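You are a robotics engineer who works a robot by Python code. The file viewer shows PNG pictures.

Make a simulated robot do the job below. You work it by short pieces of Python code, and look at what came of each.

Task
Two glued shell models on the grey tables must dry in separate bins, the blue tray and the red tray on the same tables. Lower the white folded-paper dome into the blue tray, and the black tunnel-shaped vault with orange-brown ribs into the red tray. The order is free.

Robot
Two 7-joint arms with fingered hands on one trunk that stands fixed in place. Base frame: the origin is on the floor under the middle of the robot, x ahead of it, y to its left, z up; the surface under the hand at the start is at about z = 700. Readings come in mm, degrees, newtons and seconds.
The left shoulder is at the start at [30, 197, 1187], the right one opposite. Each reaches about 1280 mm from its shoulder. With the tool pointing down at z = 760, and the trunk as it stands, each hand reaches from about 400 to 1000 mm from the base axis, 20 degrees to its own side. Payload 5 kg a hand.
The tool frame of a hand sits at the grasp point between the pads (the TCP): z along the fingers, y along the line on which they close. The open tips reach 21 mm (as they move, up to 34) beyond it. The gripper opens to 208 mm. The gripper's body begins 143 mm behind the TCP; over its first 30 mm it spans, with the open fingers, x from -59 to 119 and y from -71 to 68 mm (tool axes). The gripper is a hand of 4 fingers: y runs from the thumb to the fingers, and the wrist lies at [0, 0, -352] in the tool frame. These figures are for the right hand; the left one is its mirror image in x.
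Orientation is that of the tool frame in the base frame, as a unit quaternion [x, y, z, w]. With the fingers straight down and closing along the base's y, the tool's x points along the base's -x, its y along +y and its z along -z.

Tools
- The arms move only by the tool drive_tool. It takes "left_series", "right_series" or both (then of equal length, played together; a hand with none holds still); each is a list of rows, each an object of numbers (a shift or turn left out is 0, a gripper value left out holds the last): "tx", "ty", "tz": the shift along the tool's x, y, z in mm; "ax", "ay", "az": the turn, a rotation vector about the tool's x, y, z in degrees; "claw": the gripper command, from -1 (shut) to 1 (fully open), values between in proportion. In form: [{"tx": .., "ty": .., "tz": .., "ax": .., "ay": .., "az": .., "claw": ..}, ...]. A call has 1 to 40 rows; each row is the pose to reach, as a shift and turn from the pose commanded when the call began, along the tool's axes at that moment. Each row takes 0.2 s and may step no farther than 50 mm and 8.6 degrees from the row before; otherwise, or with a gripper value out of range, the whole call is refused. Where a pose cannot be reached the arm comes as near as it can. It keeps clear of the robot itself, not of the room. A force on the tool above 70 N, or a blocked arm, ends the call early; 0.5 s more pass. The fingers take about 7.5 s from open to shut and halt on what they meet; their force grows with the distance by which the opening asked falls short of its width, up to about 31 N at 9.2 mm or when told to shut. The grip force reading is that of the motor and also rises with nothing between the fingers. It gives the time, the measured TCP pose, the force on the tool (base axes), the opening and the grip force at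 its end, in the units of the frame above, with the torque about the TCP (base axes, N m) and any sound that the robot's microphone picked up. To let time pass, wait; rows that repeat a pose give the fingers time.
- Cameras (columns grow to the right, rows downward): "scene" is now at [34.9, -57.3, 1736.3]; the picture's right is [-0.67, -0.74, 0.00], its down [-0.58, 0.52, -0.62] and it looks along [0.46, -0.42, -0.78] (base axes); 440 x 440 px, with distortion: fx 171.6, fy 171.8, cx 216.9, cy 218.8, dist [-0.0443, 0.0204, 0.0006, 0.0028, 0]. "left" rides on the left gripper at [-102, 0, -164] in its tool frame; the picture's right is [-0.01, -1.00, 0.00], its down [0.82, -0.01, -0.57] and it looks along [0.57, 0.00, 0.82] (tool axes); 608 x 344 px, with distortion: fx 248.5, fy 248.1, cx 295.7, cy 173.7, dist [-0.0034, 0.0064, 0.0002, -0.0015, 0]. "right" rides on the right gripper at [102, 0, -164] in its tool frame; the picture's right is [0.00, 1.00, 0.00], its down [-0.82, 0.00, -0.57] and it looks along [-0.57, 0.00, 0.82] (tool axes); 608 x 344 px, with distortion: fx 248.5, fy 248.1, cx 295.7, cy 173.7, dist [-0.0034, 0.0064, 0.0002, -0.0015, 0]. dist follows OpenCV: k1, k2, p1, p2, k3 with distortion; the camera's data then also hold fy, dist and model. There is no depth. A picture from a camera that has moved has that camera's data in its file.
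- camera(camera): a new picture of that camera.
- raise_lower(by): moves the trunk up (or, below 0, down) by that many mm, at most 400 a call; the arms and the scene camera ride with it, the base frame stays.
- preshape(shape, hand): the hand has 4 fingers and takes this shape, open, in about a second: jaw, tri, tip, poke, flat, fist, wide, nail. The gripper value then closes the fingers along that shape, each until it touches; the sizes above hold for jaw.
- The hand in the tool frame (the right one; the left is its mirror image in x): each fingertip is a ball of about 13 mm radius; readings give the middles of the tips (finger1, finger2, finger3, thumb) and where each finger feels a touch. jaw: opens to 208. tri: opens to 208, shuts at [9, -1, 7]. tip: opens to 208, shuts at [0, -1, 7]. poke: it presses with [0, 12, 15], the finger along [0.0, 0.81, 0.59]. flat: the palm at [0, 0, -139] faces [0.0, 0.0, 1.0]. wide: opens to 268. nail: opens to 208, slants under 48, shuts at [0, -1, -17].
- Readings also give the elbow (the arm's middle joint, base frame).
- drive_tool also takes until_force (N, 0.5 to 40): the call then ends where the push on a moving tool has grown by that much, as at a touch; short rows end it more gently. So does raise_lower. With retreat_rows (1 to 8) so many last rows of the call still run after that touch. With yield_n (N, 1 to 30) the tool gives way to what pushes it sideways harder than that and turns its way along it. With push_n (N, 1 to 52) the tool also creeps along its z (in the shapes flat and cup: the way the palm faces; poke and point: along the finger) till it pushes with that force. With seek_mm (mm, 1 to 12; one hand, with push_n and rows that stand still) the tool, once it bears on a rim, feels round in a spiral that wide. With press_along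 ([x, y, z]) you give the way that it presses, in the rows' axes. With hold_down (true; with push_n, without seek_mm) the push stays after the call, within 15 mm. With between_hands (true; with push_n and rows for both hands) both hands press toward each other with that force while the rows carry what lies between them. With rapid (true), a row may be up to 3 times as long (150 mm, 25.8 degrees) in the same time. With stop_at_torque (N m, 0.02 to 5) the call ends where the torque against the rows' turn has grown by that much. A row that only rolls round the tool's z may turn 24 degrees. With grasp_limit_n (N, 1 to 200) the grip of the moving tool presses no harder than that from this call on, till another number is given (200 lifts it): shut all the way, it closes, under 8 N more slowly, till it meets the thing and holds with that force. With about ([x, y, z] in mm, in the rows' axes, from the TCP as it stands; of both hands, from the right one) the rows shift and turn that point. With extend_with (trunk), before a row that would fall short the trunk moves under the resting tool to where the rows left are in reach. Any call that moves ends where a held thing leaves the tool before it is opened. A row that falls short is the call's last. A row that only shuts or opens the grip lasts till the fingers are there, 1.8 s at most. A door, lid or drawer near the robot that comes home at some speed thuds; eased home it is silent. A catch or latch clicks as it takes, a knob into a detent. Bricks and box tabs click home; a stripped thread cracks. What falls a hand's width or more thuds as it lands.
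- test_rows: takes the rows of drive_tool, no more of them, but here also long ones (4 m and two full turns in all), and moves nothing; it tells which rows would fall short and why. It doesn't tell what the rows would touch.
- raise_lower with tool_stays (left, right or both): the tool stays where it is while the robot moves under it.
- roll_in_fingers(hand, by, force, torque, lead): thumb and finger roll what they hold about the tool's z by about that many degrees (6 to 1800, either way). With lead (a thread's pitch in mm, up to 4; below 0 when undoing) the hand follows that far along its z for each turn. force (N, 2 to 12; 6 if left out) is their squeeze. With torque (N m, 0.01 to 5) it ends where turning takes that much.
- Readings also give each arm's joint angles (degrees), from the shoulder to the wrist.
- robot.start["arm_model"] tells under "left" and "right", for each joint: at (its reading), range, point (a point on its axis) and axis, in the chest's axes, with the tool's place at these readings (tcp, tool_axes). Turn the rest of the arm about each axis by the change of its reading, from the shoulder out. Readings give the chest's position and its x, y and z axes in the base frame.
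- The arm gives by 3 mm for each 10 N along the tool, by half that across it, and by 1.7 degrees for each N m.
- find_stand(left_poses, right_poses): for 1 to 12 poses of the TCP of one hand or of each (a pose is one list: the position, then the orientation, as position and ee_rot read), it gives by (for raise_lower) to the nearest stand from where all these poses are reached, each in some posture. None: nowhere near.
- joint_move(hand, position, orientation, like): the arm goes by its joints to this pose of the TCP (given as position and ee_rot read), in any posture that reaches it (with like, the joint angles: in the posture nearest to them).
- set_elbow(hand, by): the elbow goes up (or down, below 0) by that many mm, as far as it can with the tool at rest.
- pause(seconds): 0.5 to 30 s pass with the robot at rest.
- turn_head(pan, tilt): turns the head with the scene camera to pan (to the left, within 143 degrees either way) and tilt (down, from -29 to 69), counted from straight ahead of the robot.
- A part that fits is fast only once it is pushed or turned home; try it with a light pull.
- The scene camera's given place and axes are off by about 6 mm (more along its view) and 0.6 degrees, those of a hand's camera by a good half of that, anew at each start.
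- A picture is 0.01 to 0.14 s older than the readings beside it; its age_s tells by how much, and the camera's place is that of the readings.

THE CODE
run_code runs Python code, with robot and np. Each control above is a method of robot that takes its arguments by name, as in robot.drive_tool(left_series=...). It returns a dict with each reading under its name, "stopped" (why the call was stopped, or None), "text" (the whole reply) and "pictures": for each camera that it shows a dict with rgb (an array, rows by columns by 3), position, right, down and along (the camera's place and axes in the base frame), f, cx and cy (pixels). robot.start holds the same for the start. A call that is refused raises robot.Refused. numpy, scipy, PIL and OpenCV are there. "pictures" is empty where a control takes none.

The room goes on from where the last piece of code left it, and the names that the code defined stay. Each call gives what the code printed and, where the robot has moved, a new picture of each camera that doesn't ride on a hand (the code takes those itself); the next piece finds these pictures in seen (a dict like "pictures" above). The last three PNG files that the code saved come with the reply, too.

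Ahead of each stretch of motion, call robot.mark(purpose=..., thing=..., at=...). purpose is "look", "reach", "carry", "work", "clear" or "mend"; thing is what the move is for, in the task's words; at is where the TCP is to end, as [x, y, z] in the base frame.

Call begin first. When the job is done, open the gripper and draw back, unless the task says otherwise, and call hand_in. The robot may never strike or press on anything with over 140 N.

Request:
begin()

```text
The code runs in /workdir/runs/start0.
clock: 0.0
left_position: [698.5, -13.7, 1019.5]
left_ee_rot: [0.0, 1.0, 0.0, 0.0]
left_wrist_force: [0.5, 0.3, 0.2]
left_torque: [-0.02, -0.01, 0.01]
left_width: 207.8
left_gripper_force: 0.1
left_shape: jaw
left_fingertips: [[-37.6, 117.0, 7.8], [0.4, 116.7, 8.2], [37.1, 117.7, 8.4], [0.8, -119.8, 6.2]]
left_joint angles: [-37.0, 41.6, -23.4, 88.3, -4.3, 58.9, 110.7]
left_elbow: [318.8, 128.5, 1565.3]
right_position: [426.6, -657.4, 962.8]
right_ee_rot: [0.0, 1.0, 0.001, -0.002]
right_wrist_force: [-0.3, -0.5, 1.1]
right_torque: [-0.01, 0.0, -0.03]
right_width: 207.9
right_gripper_force: 0.1
right_shape: jaw
right_fingertips: [[37.0, 115.9, 8.9], [0.4, 116.0, 9.6], [-37.0, 115.7, 8.9], [-0.4, -118.7, 5.7]]
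right_joint angles: [41.4, 12.1, -3.6, 106.9, -18.1, 47.9, -124.2]
right_elbow: [137.8, -447.6, 1586.0]
trunk travel left (down, up): [-40.0, 450.0]
chest position: [3.0, -2.5, 1186.1]
chest axes: [[1.0, 0.0004, -0.0033], [-0.0004, 1.0, 0.0022], [0.0033, -0.0022, 1.0]]
head pan, tilt: [-42.2, 51.2]
at 0 s; pictures: scene
```

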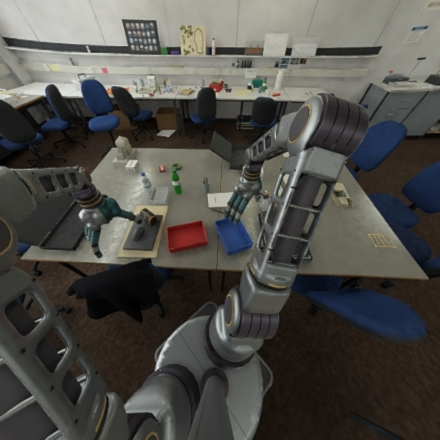

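```python
from PIL import Image
import cv2
print(robot.start.keys())
print(robot.start['arm_model'])
def save(p,name,scale=2,crop=None):
    im=Image.fromarray(p['rgb'])
    if crop: im=im.crop(crop)
    im=im.resize((int(im.width*scale),int(im.height*scale)),Image.LANCZOS)
    im.save(name)
P={}
for c in ['scene','left','right']:
    r=robot.camera(camera=c)
    P[c]=r['pictures'][c]
    print({k:v for k,v in P[c].items() if k!='rgb'})
save(P['scene'],'s.png',4,(60,110,360,310))
save(P['left'],'l.png',2)
save(P['right'],'r.png',2)
```

```text
dict_keys(['stopped', 'text', 'clock', 'left_position', 'left_ee_rot', 'left_wrist_force', 'left_torque', 'left_width', 'left_gripper_force', 'left_shape', 'left_fingertips', 'left_joint angles', 'left_elbow', 'right_position', 'right_ee_rot', 'right_wrist_force', 'right_torque', 'right_width', 'right_gripper_force', 'right_shape', 'right_fingertips', 'right_joint angles', 'right_elbow', 'trunk travel left (down, up)', 'chest position', 'chest axes', 'head pan, tilt', 'pictures', 'arm_model'])
{'left': {'at': [-36.99, 41.56, -23.38, 88.33, -4.34, 58.91, 110.67], 'range': [[-129.0, 129.0], [-84.0, 118.0], [-147.0, 147.0], [2.0, 147.0], [-164.0, 164.0], [-115.0, 115.0], [-172.0, 172.0]], 'point': [[26.6, 138.1, -165.7], [26.1, 199.5, 1.4], [101.7, 182.8, 122.2], [312.3, 130.8, 381.0], [447.6, 83.3, 345.7], [689.1, -8.0, 192.3], [689.5, -8.2, 122.3]], 'axis': [[-0.0031, 0.345, 0.9386], [0.6026, 0.7497, -0.2736], [-0.5271, 0.1165, -0.8418], [0.3153, 0.9467, -0.0665], [-0.8042, 0.3037, 0.5109], [0.3526, 0.9358, -0.0014], [-0.0055, 0.0036, 1.0]], 'slides': [False, False, False, False, False, False, False], 'tcp': [691.0, -9.2, -159.8], 'tool_axes': [[-1.0, -0.0004, -0.0055], [-0.0004, 1.0, -0.0036], [0.0055, -0.0036, -1.0]]}, 'right': {'at':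 [41.41, 12.15, -3.55, 106.87, -18.05, 47.91, -124.21], 'range': [[-129.0, 129.0], [-84.0, 118.0], [-147.0, 147.0], [2.0, 147.0], [-164.0, 164.0], [-115.0, 115.0], [-172.0, 172.0]], 'point': [[26.6, -133.6, -165.1], [26.1, -194.3, 2.2], [48.3, -260.9, 127.4], [130.0, -441.2, 400.9], [232.4, -526.8, 337.5], [417.8, -652.7, 137.6], [418.2, -653.0, 67.6]], 'axis': [[0.0031, 0.3408, -0.9401], [0.6605, 0.7051, 0.2578], [0.1549, -0.464, 0.8722], [0.7048, 0.6706, 0.2316], [0.6176, -0.4193, -0.6654], [0.5619, 0.8272, 0.0002], [0.0055, -0.0035, -1.0]], 'slides': [False, False, False, False, False, False, False], 'tcp': [419.8, -653.9, -214.5], 'tool_axes': [[-1.0, -0.0004, -0.0055], [-0.0004, 1.0, -0.0035], [0.0055, -0.0035, -1.0]]}}
{'position': array([  34.9,  -57.3, 1736.3]), 'right': array([-6.720e-01, -7.405e-01,  6.000e-04]), 'down': array([-0.5788,  0.5248, -0.6241]), 'along': array([ 0.4619, -0.4198, -0.7813]), 'f': 171.6, 'cx': 216.9, 'cy': 218.8, 'fy': 171.8, 'dist': array([-0.0443,  0.0204,  0.0006,  0.0028,  0.    ]), 'model': 'radial', 'age_s': 0.029}
{'position': array([ 801. ,  -12.1, 1182.1]), 'right': array([ 0.0064, -1.    , -0.0011]), 'down': array([-0.8194, -0.0059,  0.5732]), 'along': array([-0.5732, -0.0027, -0.8194]), 'f': 248.5, 'cx': 295.7, 'cy': 173.7, 'fy': 248.1, 'dist': array([-0.0034,  0.0064,  0.0002, -0.0015,  0.    ]), 'model': 'radial', 'age_s': 0.016}
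{'position': array([ 323.7, -657.6, 1128.5]), 'right': array([0.0043, 1.    , 0.0011]), 'down': array([ 0.8206, -0.0042,  0.5716]), 'along': array([ 0.5716, -0.0015, -0.8206]), 'f': 248.5, 'cx': 295.7, 'cy': 173.7, 'fy': 248.1, 'dist': array([-0.0034,  0.0064,  0.0002, -0.0015,  0.    ]), 'model': 'radial', 'age_s': 0.033}
at 0 s; pictures: s.png, l.png, r.png
```

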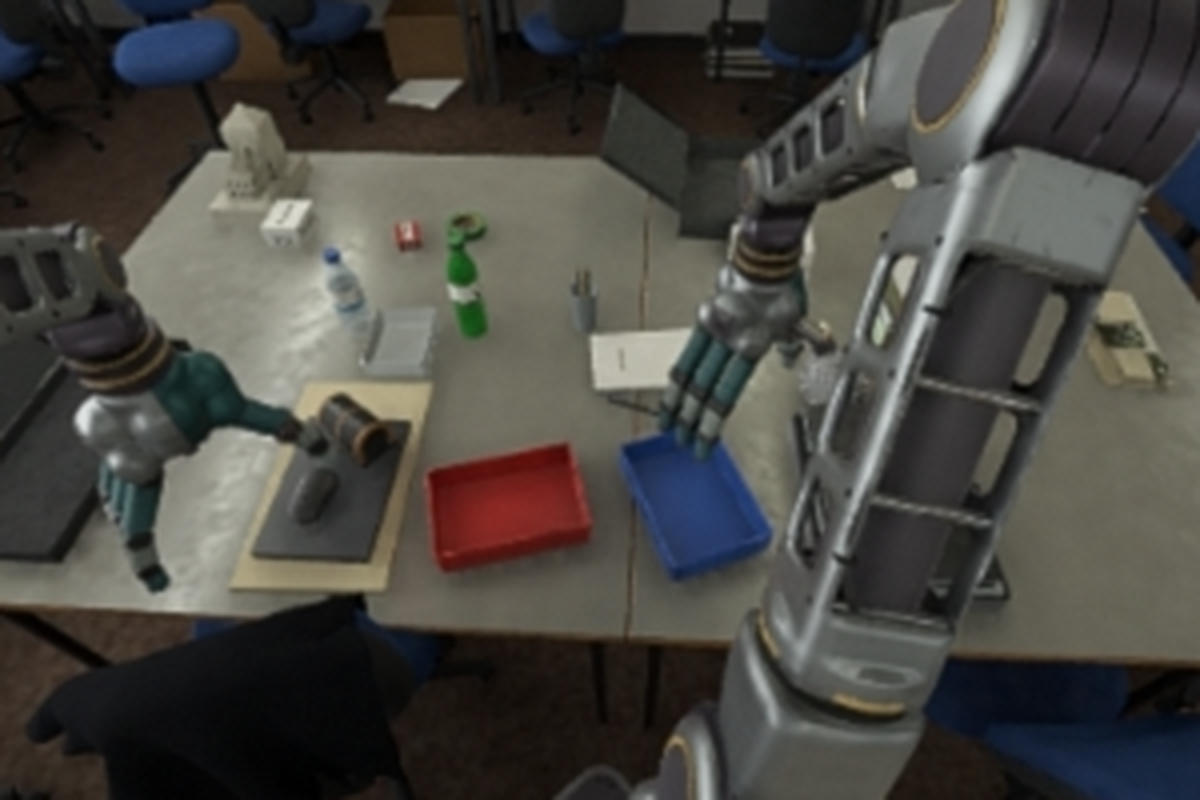

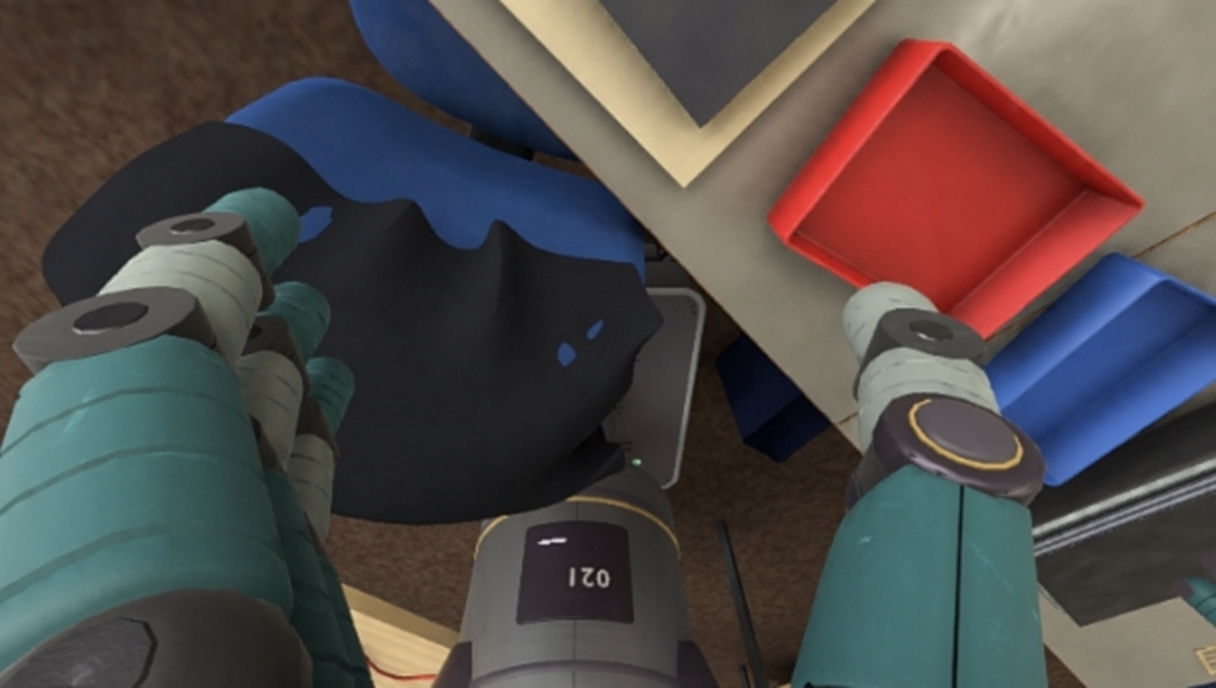

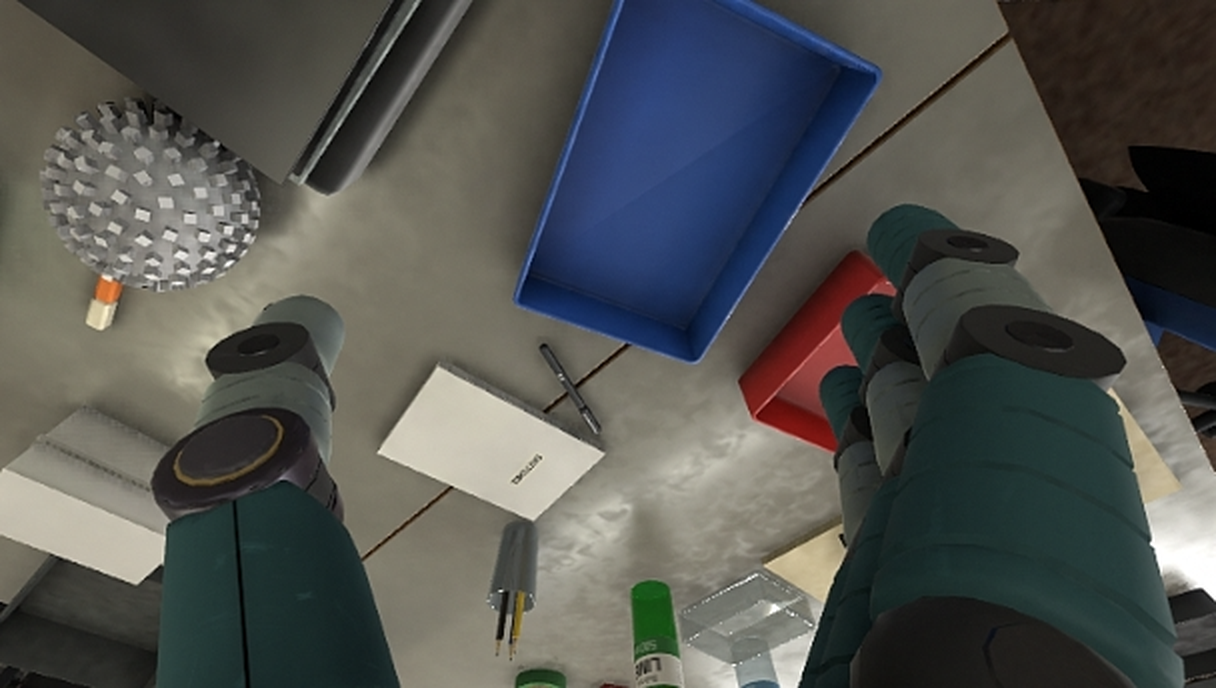

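```python
from scipy.spatial.transform import Rotation as R, Slerp
def Kof(p): return np.array([[p['f'],0,p['cx']],[0,p.get('fy',p['f']),p['cy']],[0,0,1]])
def ray(p,u,v):
    x=cv2.undistortPoints(np.array([[[u,v]]],float),Kof(p),np.array(p['dist'],float))[0,0]
    d=x[0]*np.array(p['right'])+x[1]*np.array(p['down'])+np.array(p['along'])
    return np.array(p['position'],float),d/np.linalg.norm(d)
def onz(p,u,v,z):
    o,d=ray(p,u,v); return o+d*(z-o[2])/d[2]
def proj(p,X):
    X=np.atleast_2d(np.array(X,float))-np.array(p['position'])
    M=np.array([p['right'],p['down'],p['along']])
    c=X@M.T
    uv,_=cv2.projectPoints(c,np.zeros(3),np.zeros(3),Kof(p),np.array(p['dist'],float))
    return uv[:,0]
def tri(obs):
    A=np.zeros((3,3));b=np.zeros(3);rs=[]
    for p,u,v in obs:
        o,d=ray(p,u,v);M=np.eye(3)-np.outer(d,d);A+=M;b+=M@o;rs.append((o,M))
    X=np.linalg.solve(A,b)
    return X.round(1),[round(float(np.linalg.norm(M@(X-o))),1) for o,M in rs]
def zoom(p,name,crop,scale,grid=10,gamma=1.0):
    a=p['rgb']
    if gamma!=1: a=(255*(a/255.)**gamma).astype(np.uint8)
    im=Image.fromarray(a).crop(crop)
    im=np.array(im.resize((im.width*scale,im.height*scale),Image.BICUBIC)).copy()
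    for u in range((crop[0]//grid+1)*grid,crop[2],grid):
        x=int((u-crop[0]+.5)*scale); cv2.line(im,(x,0),(x,8),(255,255,0),1); cv2.putText(im,str(u),(x-12,20),0,.4,(255,255,0),1)
    for v in range((crop[1]//grid+1)*grid,crop[3],grid):
        y=int((v-crop[1]+.5)*scale); cv2.line(im,(0,y),(8,y),(255,255,0),1); cv2.putText(im,str(v),(10,y+4),0,.4,(255,255,0),1)
    Image.fromarray(im).save(name)
zoom(P['scene'],'a.png',(112,195,216,265),11,gamma=.7)
zoom(P['scene'],'b.png',(200,160,330,270),9,gamma=.8)
zoom(P['right'],'c.png',(0,0,200,300),4,20,gamma=.8)
```

```text
at 0 s; pictures: a.png, b.png, c.png
```

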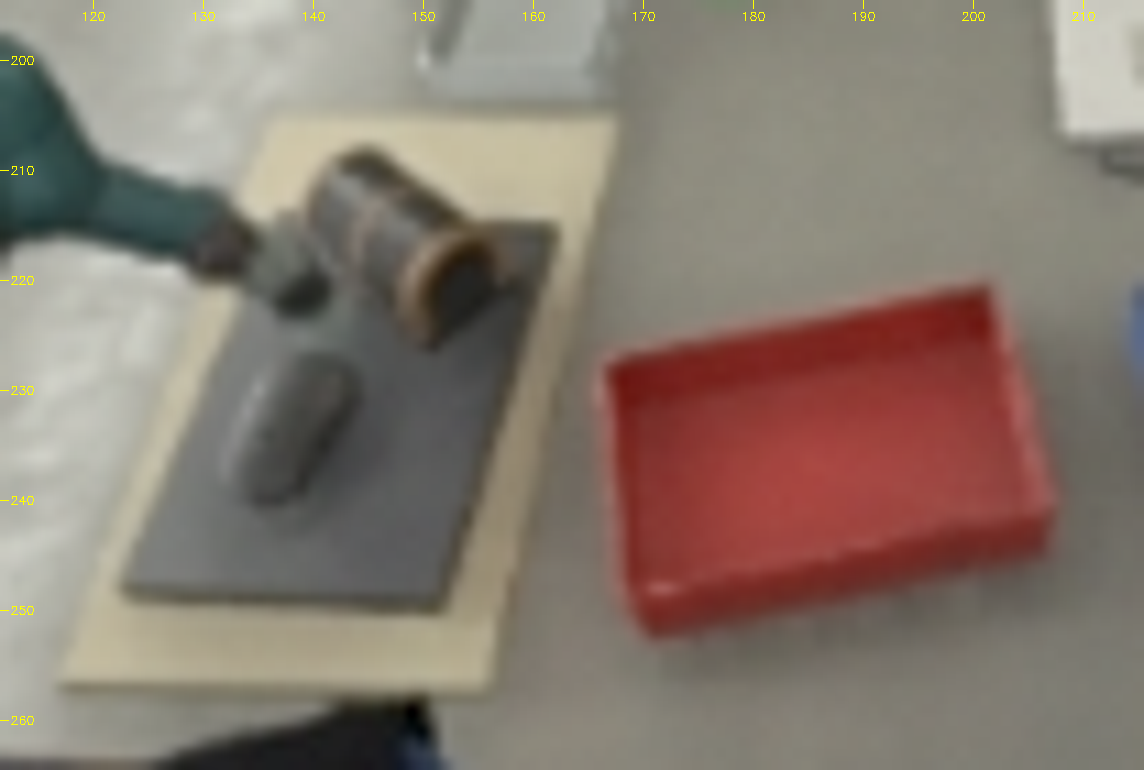

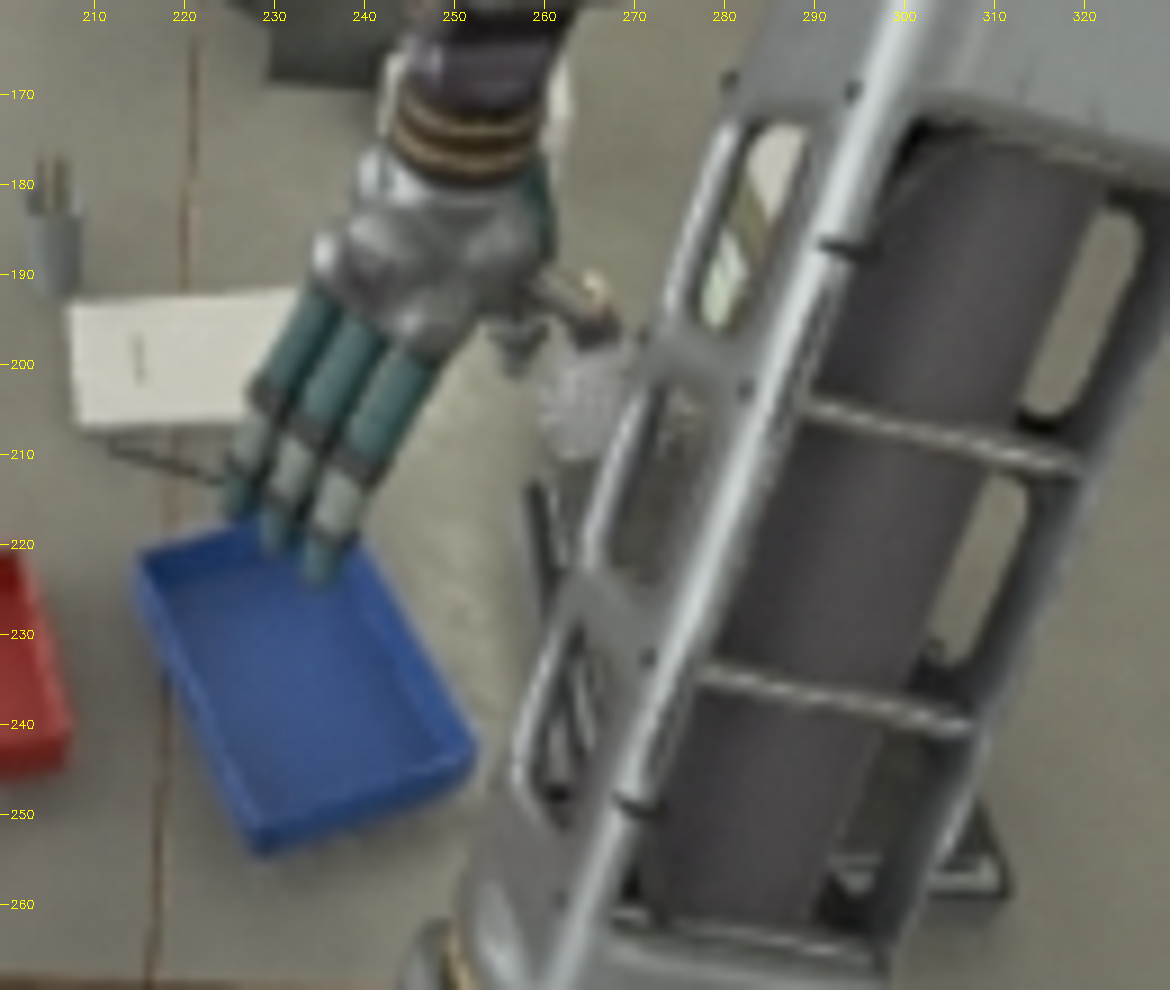

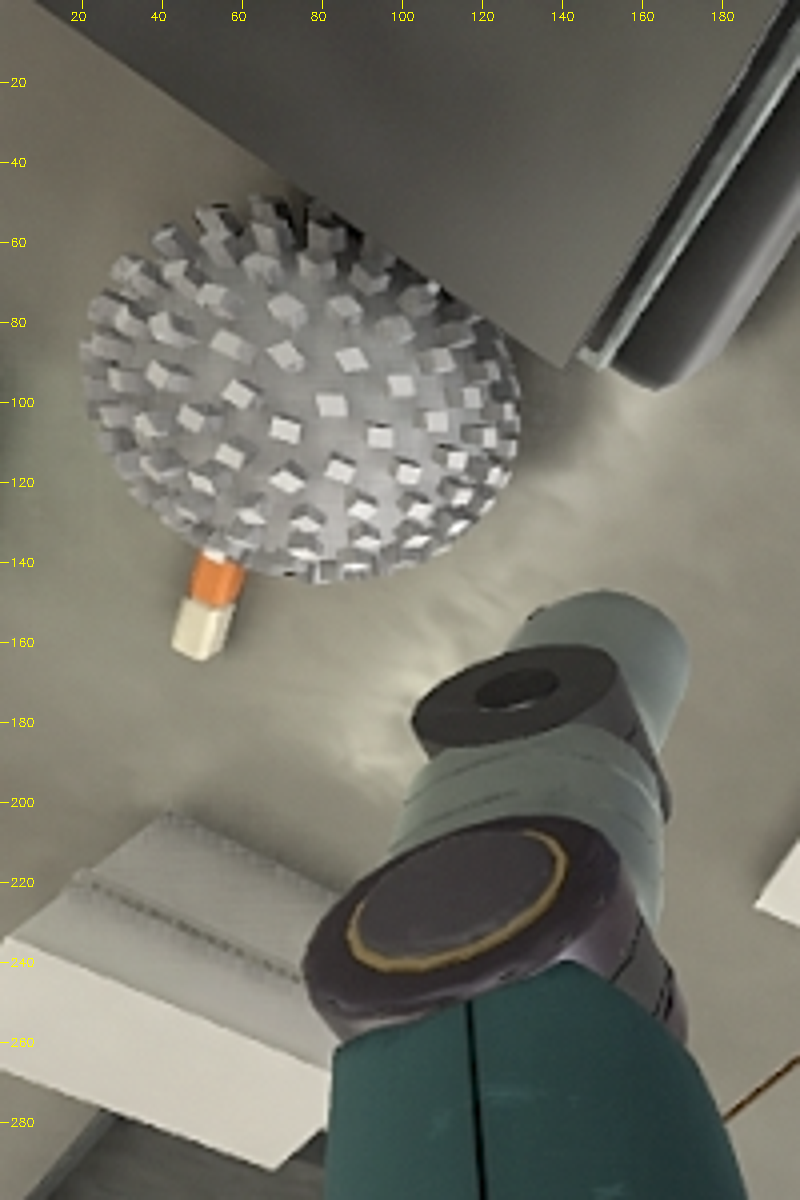

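```python
S,L,Rr=P['scene'],P['left'],P['right']
print('red rim far-left',tri([(S,166.5,227.5),(L,471,22.5)]))
print('red rim near-left',tri([(S,169,248.5),(L,388,118)]))
print('red rim far-right',tri([(S,202,220.3),(L,572,101.5),(Rr,376,209)]))
print('red rim near-right',tri([(S,207.5,240.5),(L,491,169)]))
print('board near right',tri([(S,156,257),(L,342,93)]))
print('dark near right',tri([(S,151.7,249.5),(L,350.5,63.5)]))
print('blue far-left',tri([(S,215,221.5),(Rr,347.5,180.5)]))
print('blue near-left',tri([(S,228,252.5),(Rr,440,35)]))
print('book near-left',tri([(S,208.3,207),(Rr,302,226)]))
print('book far-left',tri([(S,207,193.5),(Rr,266.5,259.5)]))
print('dome',tri([(S,266,203.5),(Rr,77,98)]))
print('glue tip',tri([(S,265.5,191),(Rr,48,160)]))
print('lid corner',tri([(S,261,250),(Rr,141,91)]))
for z in (700,720,740):
    print(z,'vault',[onz(S,u,v,z).round() for u,v in [(150.5,226),(158,219.5)]], 'top',[onz(S,u,v,z+60).round() for u,v in [(151,217.5),(142,210.5)]])
zoom(P['right'],'c.png',(100,0,460,200),3,20,gamma=.8)
zoom(P['left'],'b.png',(368,0,608,344),3,20,gamma=.8)
```

```text
red rim far-left (array([ 778.1, -260.5,  775.9]), [2.9, 2.9])
red rim near-left (array([ 632.2, -182.5,  766. ]), [6.3, 6.3])
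red rim far-right (array([ 666.7, -492.3,  760.7]), [6.0, 7.6, 5.1])
red rim near-right (array([ 519.4, -413.9,  758.5]), [1.1, 1.1])
board near right (array([662.9, -97.2, 726.5]), [0.2, 0.2])
dark near right (array([ 716.9, -102.2,  745.8]), [0.3, 0.3])
blue far-left (array([ 607.1, -559.9,  748.7]), [2.1, 2.1])
blue near-left (array([ 366.1, -458.8,  742.6]), [3.8, 3.8])
book near-left (array([ 785. , -644.3,  698. ]), [2.4, 2.4])
book far-left (array([ 918. , -741.7,  696.5]), [1.1, 1.1])
dome (array([ 382.8, -805.6,  948.2]), [8.5, 8.5])
glue tip (array([  582.2, -1138.7,   711.4]), [4.5, 4.5])
lid corner (array([-341.7,  859.2, 3467.8]), [74.6, 74.6])
700 vault [array([ 933., -196.,  700.]), array([ 950., -271.,  700.])] top [array([ 949., -229.,  760.]), array([1058., -211.,  760.])]
720 vault [array([ 916., -194.,  720.]), array([ 932., -267.,  720.])] top [array([ 930., -226.,  780.]), array([1037., -208.,  780.])]
740 vault [array([ 898., -191.,  740.]), array([ 914., -263.,  740.])] top [array([ 911., -222.,  800.]), array([1016., -205.,  800.])]
at 0 s; pictures: c.png, b.png
```

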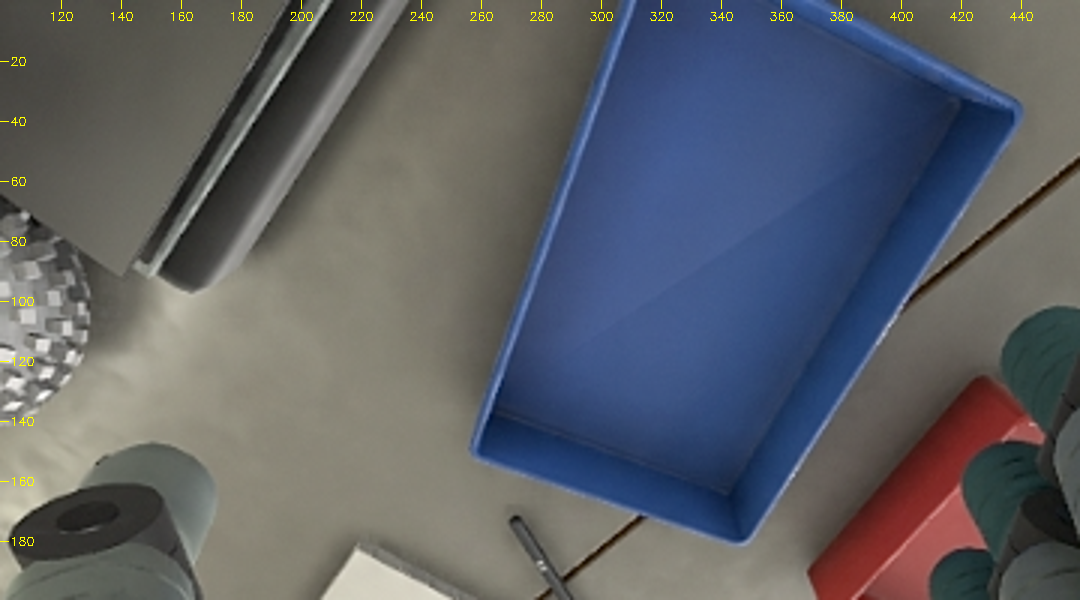

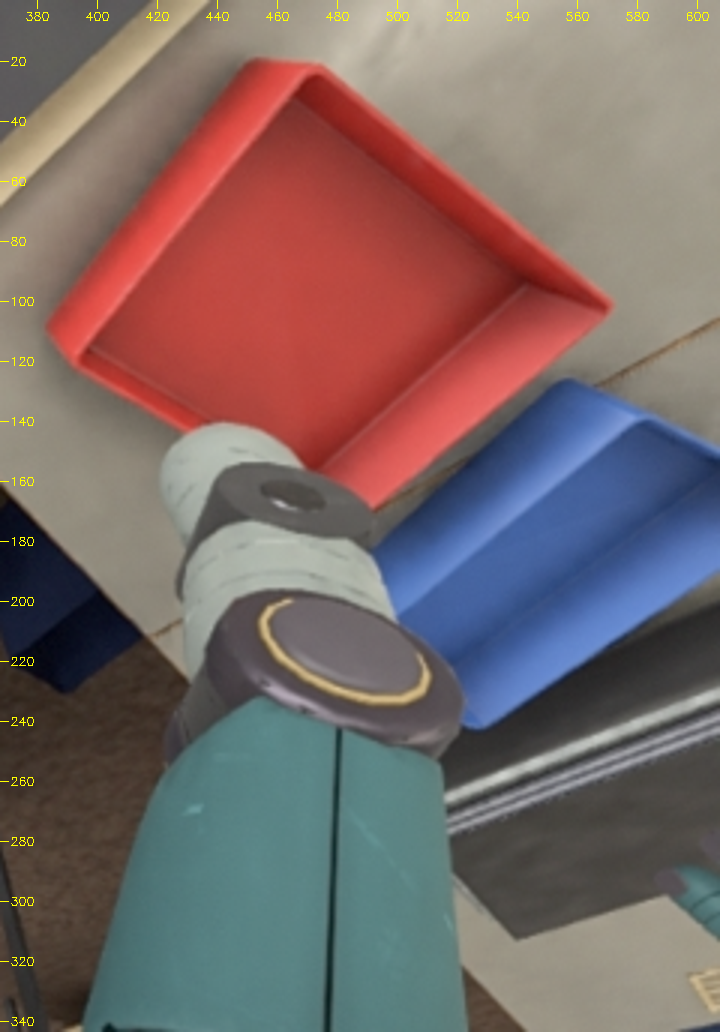

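```python
def topview(p,z,xr,yr,res=1.0,gamma=.8,grid=100):
    xs=np.arange(xr[1],xr[0],-res); ys=np.arange(yr[1],yr[0],-res)
    X,Y=np.meshgrid(xs,ys,indexing='ij')
    pts=np.stack([X,Y,np.full_like(X,z)],-1).reshape(-1,3)
    c=(pts-p['position'])@np.array([p['right'],p['down'],p['along']]).T
    x=c[:,0]/c[:,2];y=c[:,1]/c[:,2];r2=x*x+y*y;k1,k2,p1,p2,k3=p['dist']
    g=1+k1*r2+k2*r2*r2
    u=p['f']*(x*g+2*p1*x*y+p2*(r2+2*x*x))+p['cx']; v=p['fy']*(y*g+p1*(r2+2*y*y)+2*p2*x*y)+p['cy']
    u[c[:,2]<=0]=-10
    a=(255*(p['rgb']/255.)**gamma).astype(np.uint8)
    im=cv2.remap(a,u.reshape(X.shape).astype(np.float32),v.reshape(X.shape).astype(np.float32),cv2.INTER_CUBIC)
    for gx in range(int(np.ceil(xr[0]/grid))*grid,xr[1],grid):
        r=int((xr[1]-gx)/res); cv2.putText(im,str(gx),(2,r),0,.4,(255,255,0),1)
        for gy in range(int(np.ceil(yr[0]/grid))*grid,yr[1],grid):
            cc=int((yr[1]-gy)/res); cv2.drawMarker(im,(cc,r),(255,255,0),0,6,1); cv2.putText(im,str(gy),(cc-15,12),0,.4,(255,255,0),1)
    return im
Image.fromarray(topview(Rr,700,(100,900),(-1400,-300))).save('a.png')
Image.fromarray(topview(S,700,(-200,1300),(-1400,300),1.5)).save('b.png')
Image.fromarray(topview(L,700,(-200,1000),(-1200,100),1.3)).save('c.png')
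```

```text
at 0 s; pictures: a.png, b.png, c.png
```

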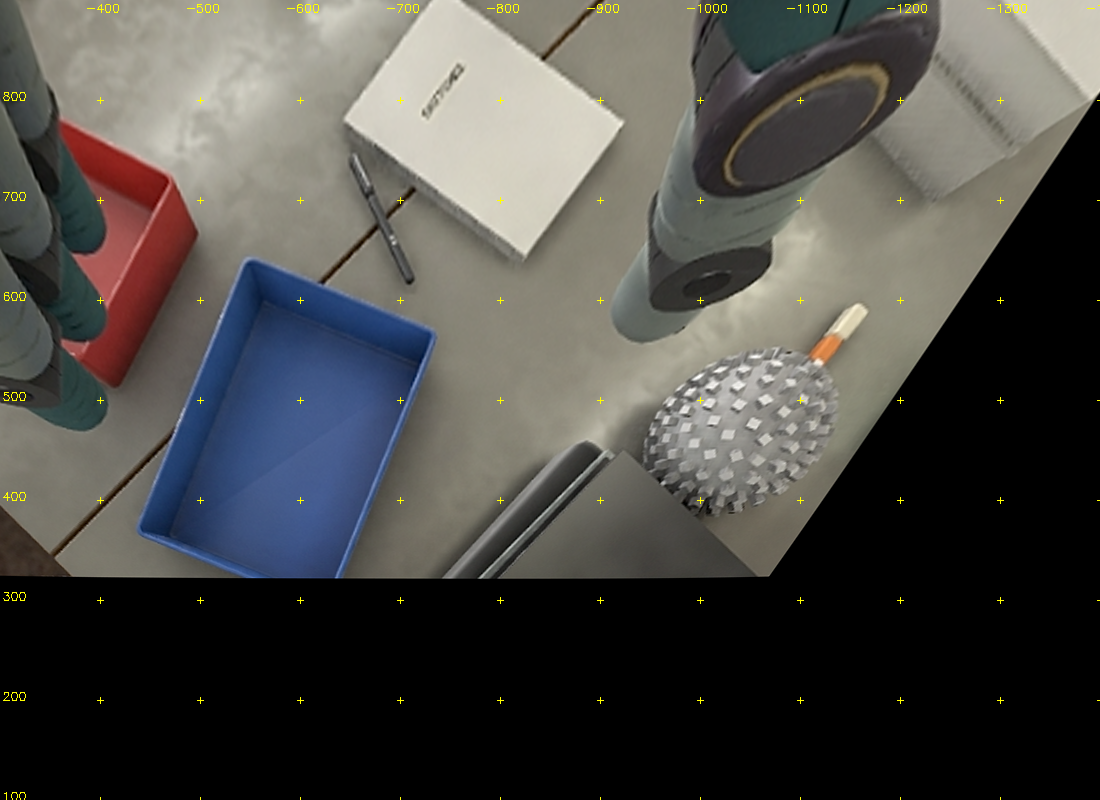

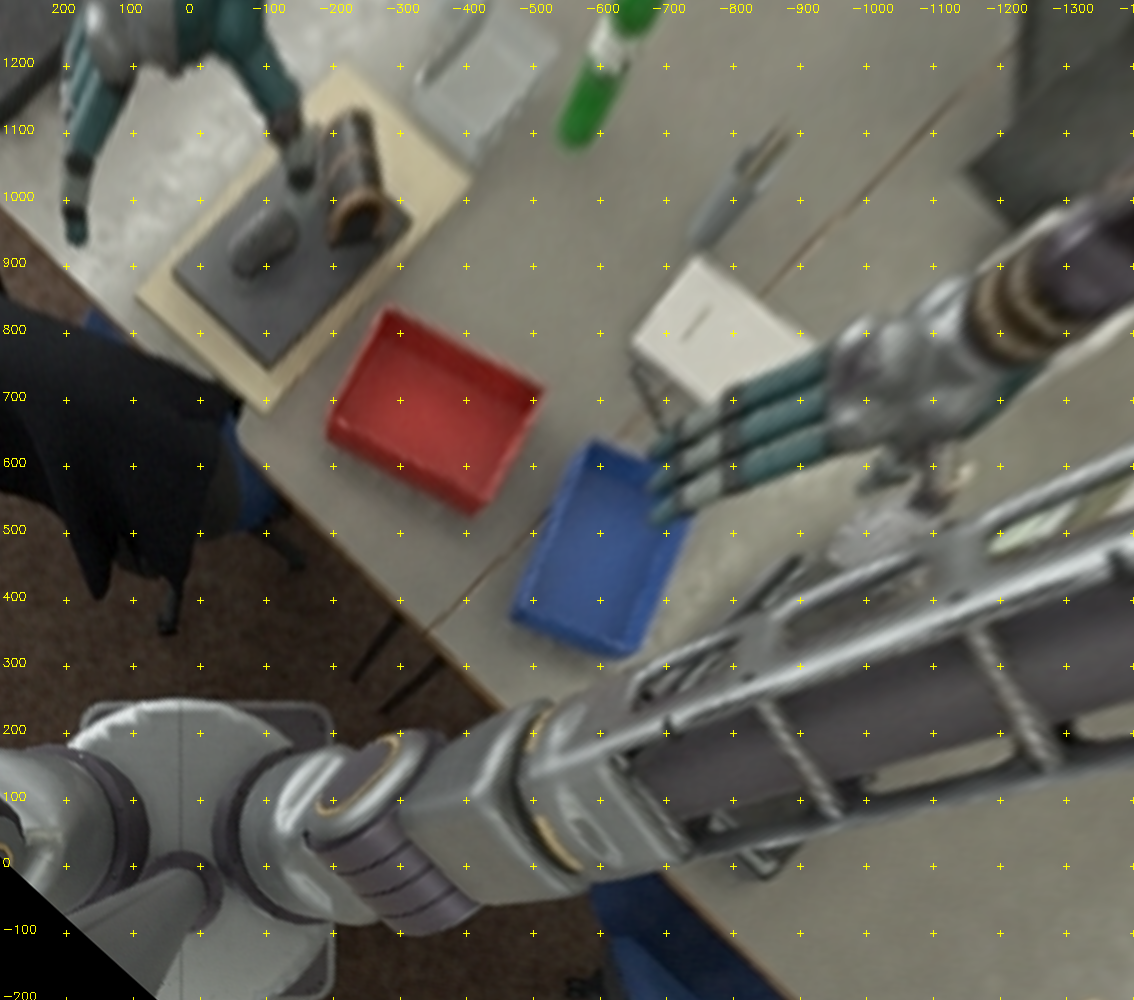

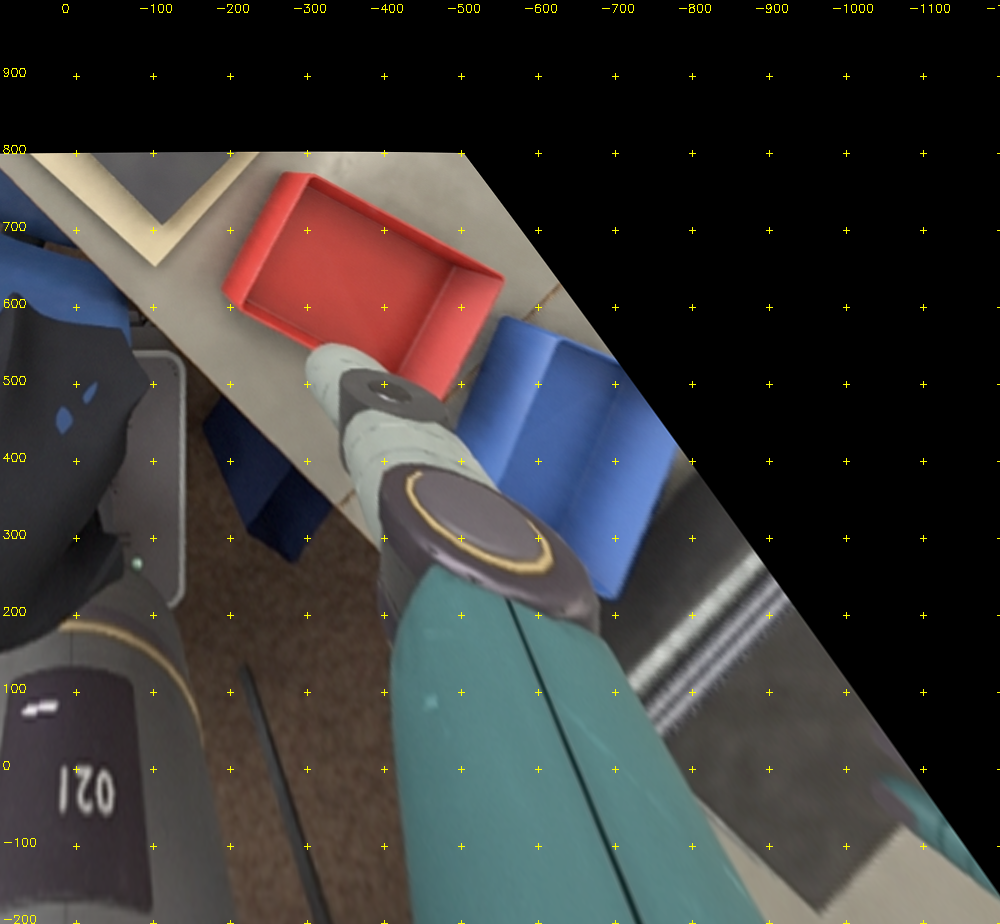

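```python
from scipy.optimize import least_squares
def ori(yaw,tilt=0,taz=None):
    # yaw: heading of tool y; tilt: fingers lean toward heading taz
    a=np.radians(yaw); y=np.array([np.cos(a),np.sin(a),0]); z=np.array([0,0,-1.]); x=np.cross(y,z)
    M=R.from_matrix(np.stack([x,y,z],1))
    if tilt:
        t=np.radians(taz); d=np.array([np.cos(t),np.sin(t),0]); ax=np.cross(z,d)
        M=R.from_rotvec(ax*np.radians(tilt))*M
    return M
cont=[(20,88),(23,75),(30,65),(40,56),(52,51),(65,48),(22,104),(30,118),(45,132),(62,141),(80,145),(95,143),(112,135),(125,121),(130,105),(127,90)]
def res(q,p,cont,z0=700):
    out=[]
    for u,v in cont:
        o,d=ray(p,u,v); s=np.array([1/q[2],1/q[2],1/q[3]])
        o2=(o-[q[0],q[1],z0])*s; d2=d*s; t=-o2@d2/(d2@d2); X=o2+t*d2
        if X[2]<0: X=o2-d2*o2[2]/d2[2]
        out.append((np.linalg.norm(X)-1)*q[2])
    return out
f=least_squares(res,[450,-1000,70,70],args=(Rr,cont));print(f.x,np.round(f.fun,1))
def fs(hand,pos,M):
    r=robot.find_stand(**{hand+'_poses':[list(map(float,pos))+list(map(float,M.as_quat()))]}); return r['text']
for t in (0,5,10): print('dome',t,fs('right',[f.x[0],f.x[1],737],ori(47,t,-43)))
for t in (0,5,10,15): print('vault R',t,fs('right',[965,-220,785],ori(-80,t,10)))
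for t in (0,10,15,20,25,30): print('vault L',t,fs('left',[965,-220,785],ori(100,t,10)))
```

```text
[  459.42477832 -1017.38783023    72.08251476    89.05404974] [-3.1 -2.1 -1.3  0.8  1.7  4.1 -2.7 -1.9  0.4  3.5  5.5  3.4 -2.  -7.1
 -1.9  2.7]
dome 0 by: None
dome 5 by: None
dome 10 by: 0.0
vault R 0 by: None
vault R 5 by: None
vault R 10 by: 0.0
vault R 15 by: 0.0
vault L 0 by: None
vault L 10 by: None
vault L 15 by: None
vault L 20 by: None
vault L 25 by: None
vault L 30 by: None
at 0 s; pictures: scene
```

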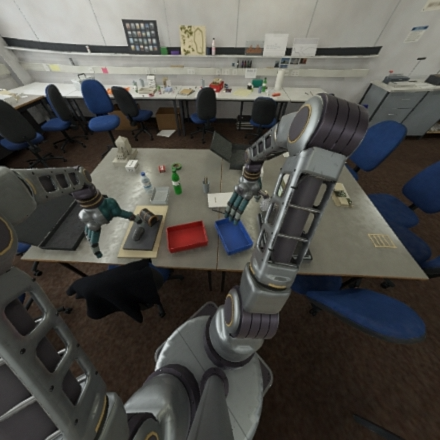

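```python
cmd={'p':np.array(robot.start['right_position'],float),'R':R.from_quat(robot.start['right_ee_rot'])}
def mkrows(wps,step=38,astep=6.5,claw=None,smooth=0,ease=True,nmin=2):
    ps=[cmd['p']]+[np.array(w[0],float) for w in wps]; Rs=[cmd['R']]+[w[1] for w in wps]
    c=[0]
    for i in range(1,len(ps)):
        c.append(c[-1]+max(np.linalg.norm(ps[i]-ps[i-1])/step,np.degrees((Rs[i-1].inv()*Rs[i]).magnitude())/astep,1e-3))
    c=np.array(c);T=c[-1];sl=Slerp(c,R.concatenate(Rs));ps=np.array(ps)
    n=max(nmin,int(np.ceil(T+(2 if ease else 0))))
    w=np.ones(n)
    if ease:
        for k,a in enumerate([.35,.7]):
            if k<n: w[k]=min(w[k],a); w[n-1-k]=min(w[n-1-k],a)
    ss=np.cumsum(w)/w.sum()*T
    pos=lambda s:np.array([np.interp(s,c,ps[:,k]) for k in range(3)])
    rows=[];ab=[]
    for s in ss:
        s=min(s,T); h=min(smooth,s,T-s)
        p=np.mean([pos(s+e) for e in np.linspace(-h,h,9)],0); M=sl([s])[0]
        t=cmd['R'].inv().apply(p-cmd['p']); a=np.degrees((cmd['R'].inv()*M).as_rotvec())
        row=dict(zip(['tx','ty','tz','ax','ay','az'],map(float,np.r_[t,a])))
        if claw is not None: row['claw']=float(claw)
        rows.append(row);ab.append(p)
    return rows,np.array(ab)
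def tips(r):
    M=R.from_quat(r['right_ee_rot']); return (M.apply(np.array(r['right_fingertips']))+np.array(r['right_position'])).round(1)
def go(wps,step=38,astep=6.5,claw=None,smooth=0,ease=True,nmin=2,**kw):
    rows,ab=mkrows(wps,step,astep,claw,smooth,ease,nmin)
    r=robot.drive_tool(right_series=rows,**kw)
    if r['stopped']:
        cmd['p']=np.array(r['right_position'],float);cmd['R']=R.from_quat(r['right_ee_rot'])
    else:
        cmd['p']=np.array(wps[-1][0],float);cmd['R']=wps[-1][1]
    print('\n'.join(l for l in r['text'].split('\n') if not l.startswith('left'))); print('tips',tips(r).tolist())
    return r
def test(wps,**k):
    rows,ab=mkrows(wps,**k); print(len(rows),robot.test_rows(right_series=rows)['text'])
def cam(c='right'): return robot.camera(camera=c)['pictures'][c]
Md=ori(47,10,-43)
g0=np.array([450,-1000,740.]); hov=g0-Md.apply([0,0,1])*165
print(hov)
test([(hov,Md),(g0,Md)])
rows,_=mkrows([(hov,Md)])
t=robot.test_rows(right_series=rows);print(t)
```

```text
[ 429.04529081 -980.45941755  902.49327925]
15 every row is in reach
right fingertips at the last pose, as now bent (base frame): [[503.0, -892.0, 728.0], [530.0, -916.0, 735.0], [556.0, -941.0, 741.0], [369.0, -1088.0, 738.0]]
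{'stopped': None, 'text': 'every row is in reach\nright fingertips at the last pose, as now bent (base frame): [[482.0, -872.0, 891.0], [508.0, -897.0, 897.0], [535.0, -921.0, 904.0], [348.0, -1068.0, 900.0]]', 'every row is in reach': '', 'right fingertips at the last pose, as now bent (base frame)': [[482.0, -872.0, 891.0], [508.0, -897.0, 897.0], [535.0, -921.0, 904.0], [348.0, -1068.0, 900.0]], 'pictures': {}}
at 0 s; pictures: scene
```

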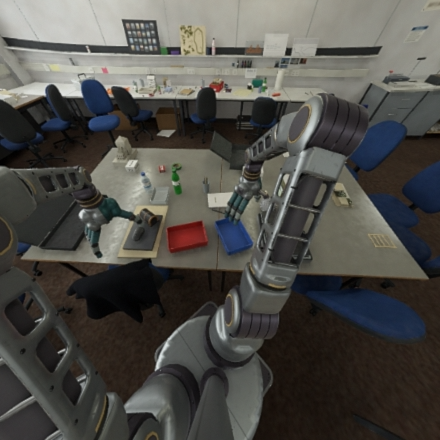

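```python
robot.mark(purpose='reach',thing='white folded-paper dome',at=[float(v) for v in g0])
r=go([(hov,Md)])
R1=cam();S1=cam('scene')
zoom(R1,'a.png',(0,0,608,344),2,20,.8)
zoom(S1,'b.png',(190,140,340,280),7,10,.8)
```

```text
clock: 3.4
right_position: [428.7, -978.8, 906.4]
right_ee_rot: [0.363, 0.928, -0.033, 0.083]
right_wrist_force: [-0.4, -0.1, 0.1]
right_torque: [-0.01, 0.0, -0.02]
right_width: 207.9
right_gripper_force: 0.0
right_shape: jaw
right_fingertips: [[37.0, 115.9, 8.9], [0.4, 116.0, 9.6], [-37.0, 115.7, 8.9], [-0.4, -118.7, 5.7]]
right_joint angles: [57.3, 35.5, -8.8, 66.3, 0.1, 50.7, -111.8]
right_elbow: [190.2, -572.0, 1439.0]
right joints allow a turn about the tool's z of: [310.0, -70.0]
trunk travel left (down, up): [-40.0, 450.0]
chest position: [3.0, -2.4, 1184.8]
chest axes: [[1.0, 0.0, -0.0033], [0.0, 1.0, 0.0031], [0.0033, -0.0031, 1.0]]
head pan, tilt: [-42.2, 51.2]
tips [[481.8, -870.0, 890.9], [508.4, -894.5, 896.8], [535.1, -919.6, 904.1], [349.2, -1066.9, 901.0]]
at 3 s; pictures: scene, a.png, b.png
```

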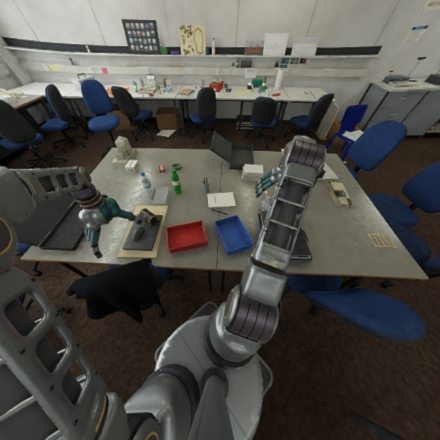

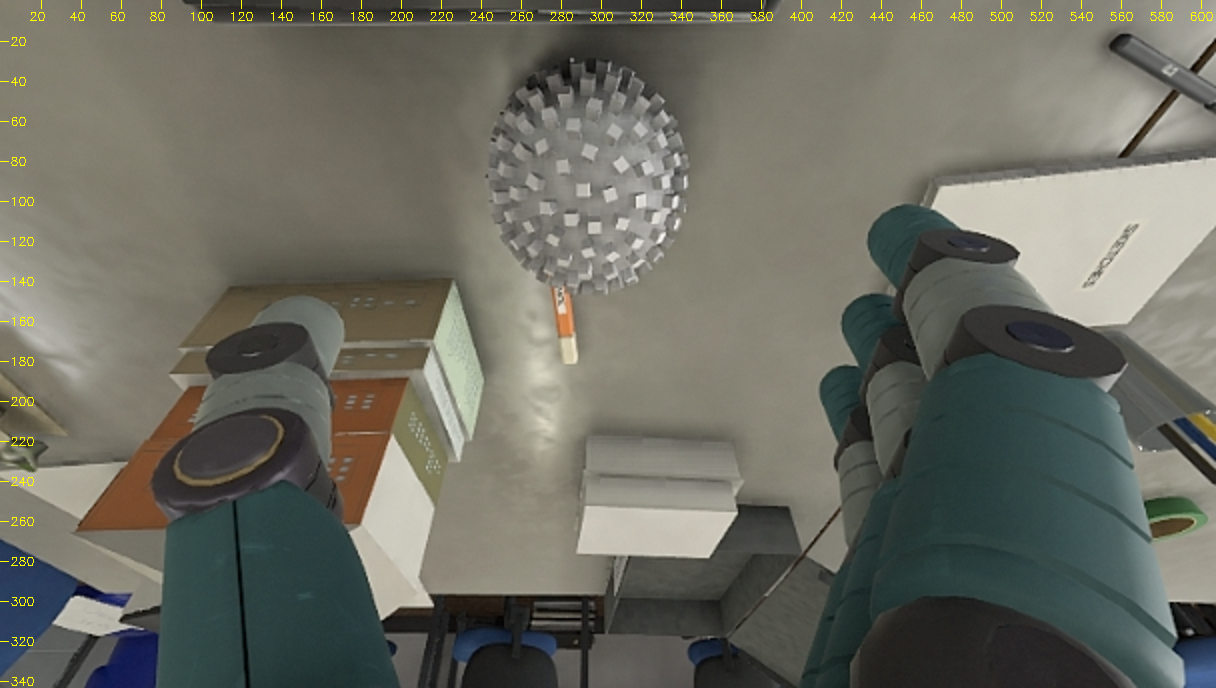

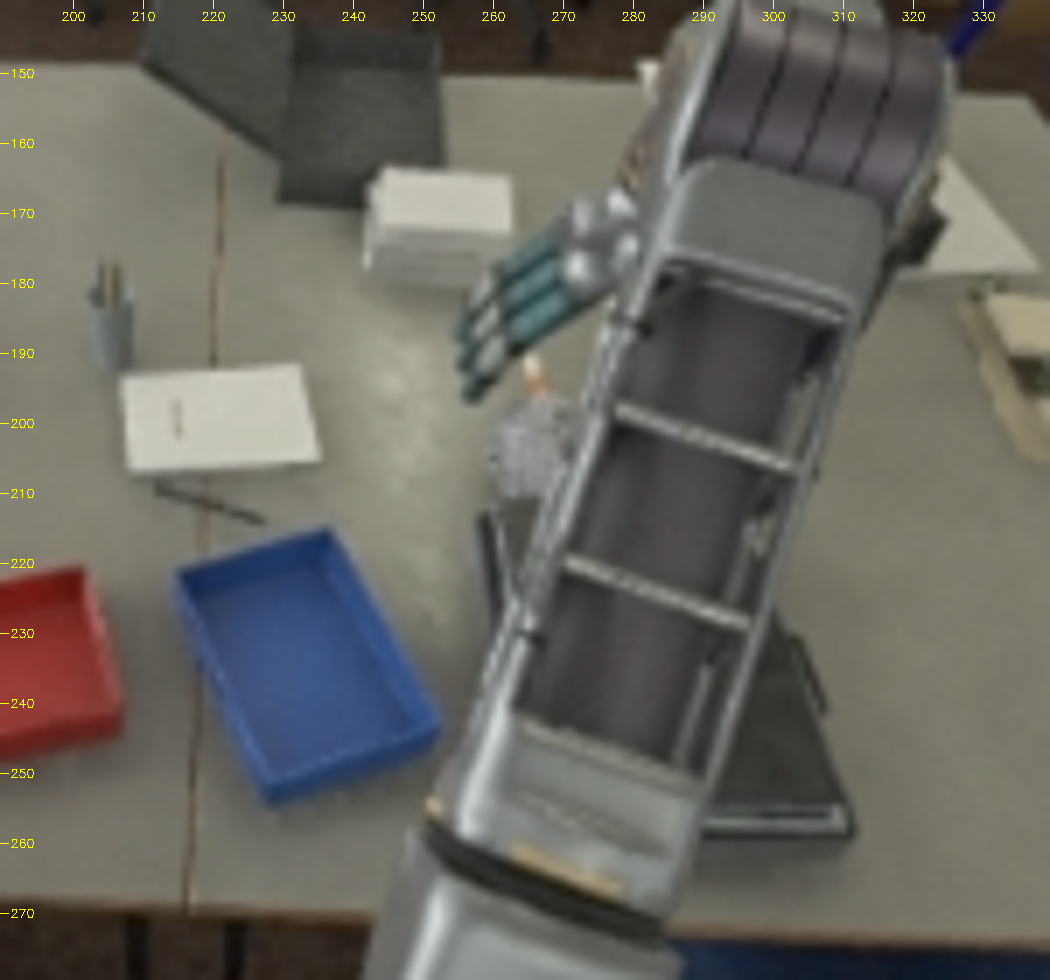

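```python
zoom(R1,'a.png',(225,0,365,190),6,10,.8)
zoom(Rr,'b.png',(10,35,150,175),7,10,.8)
print('book corner',tri([(R1,466,89),(Rr,220,182)]))
print('pen tip',tri([(R1,558,20),(Rr,271,173)]))
print('glue tip',tri([(R1,284.5,179),(Rr,47.5,161)]))
print('box corner',tri([(R1,293,217),(Rr,42,203)]))
Image.fromarray(topview(R1,700,(200,900),(-1500,-600))).save('c.png')
print(R1['position'])
```

```text
book corner (array([ 642.7, -821.9,  693.5]), [4.3, 4.3])
pen tip (array([ 620.3, -710.2,  695.5]), [2.4, 2.4])
glue tip (array([  590.4, -1163.2,   694. ]), [1.4, 1.4])
box corner (array([  716. , -1258.8,   679.6]), [1.8, 1.8])
[ 333.6 -889.7 1050.4]
at 3 s; pictures: a.png, b.png, c.png
```

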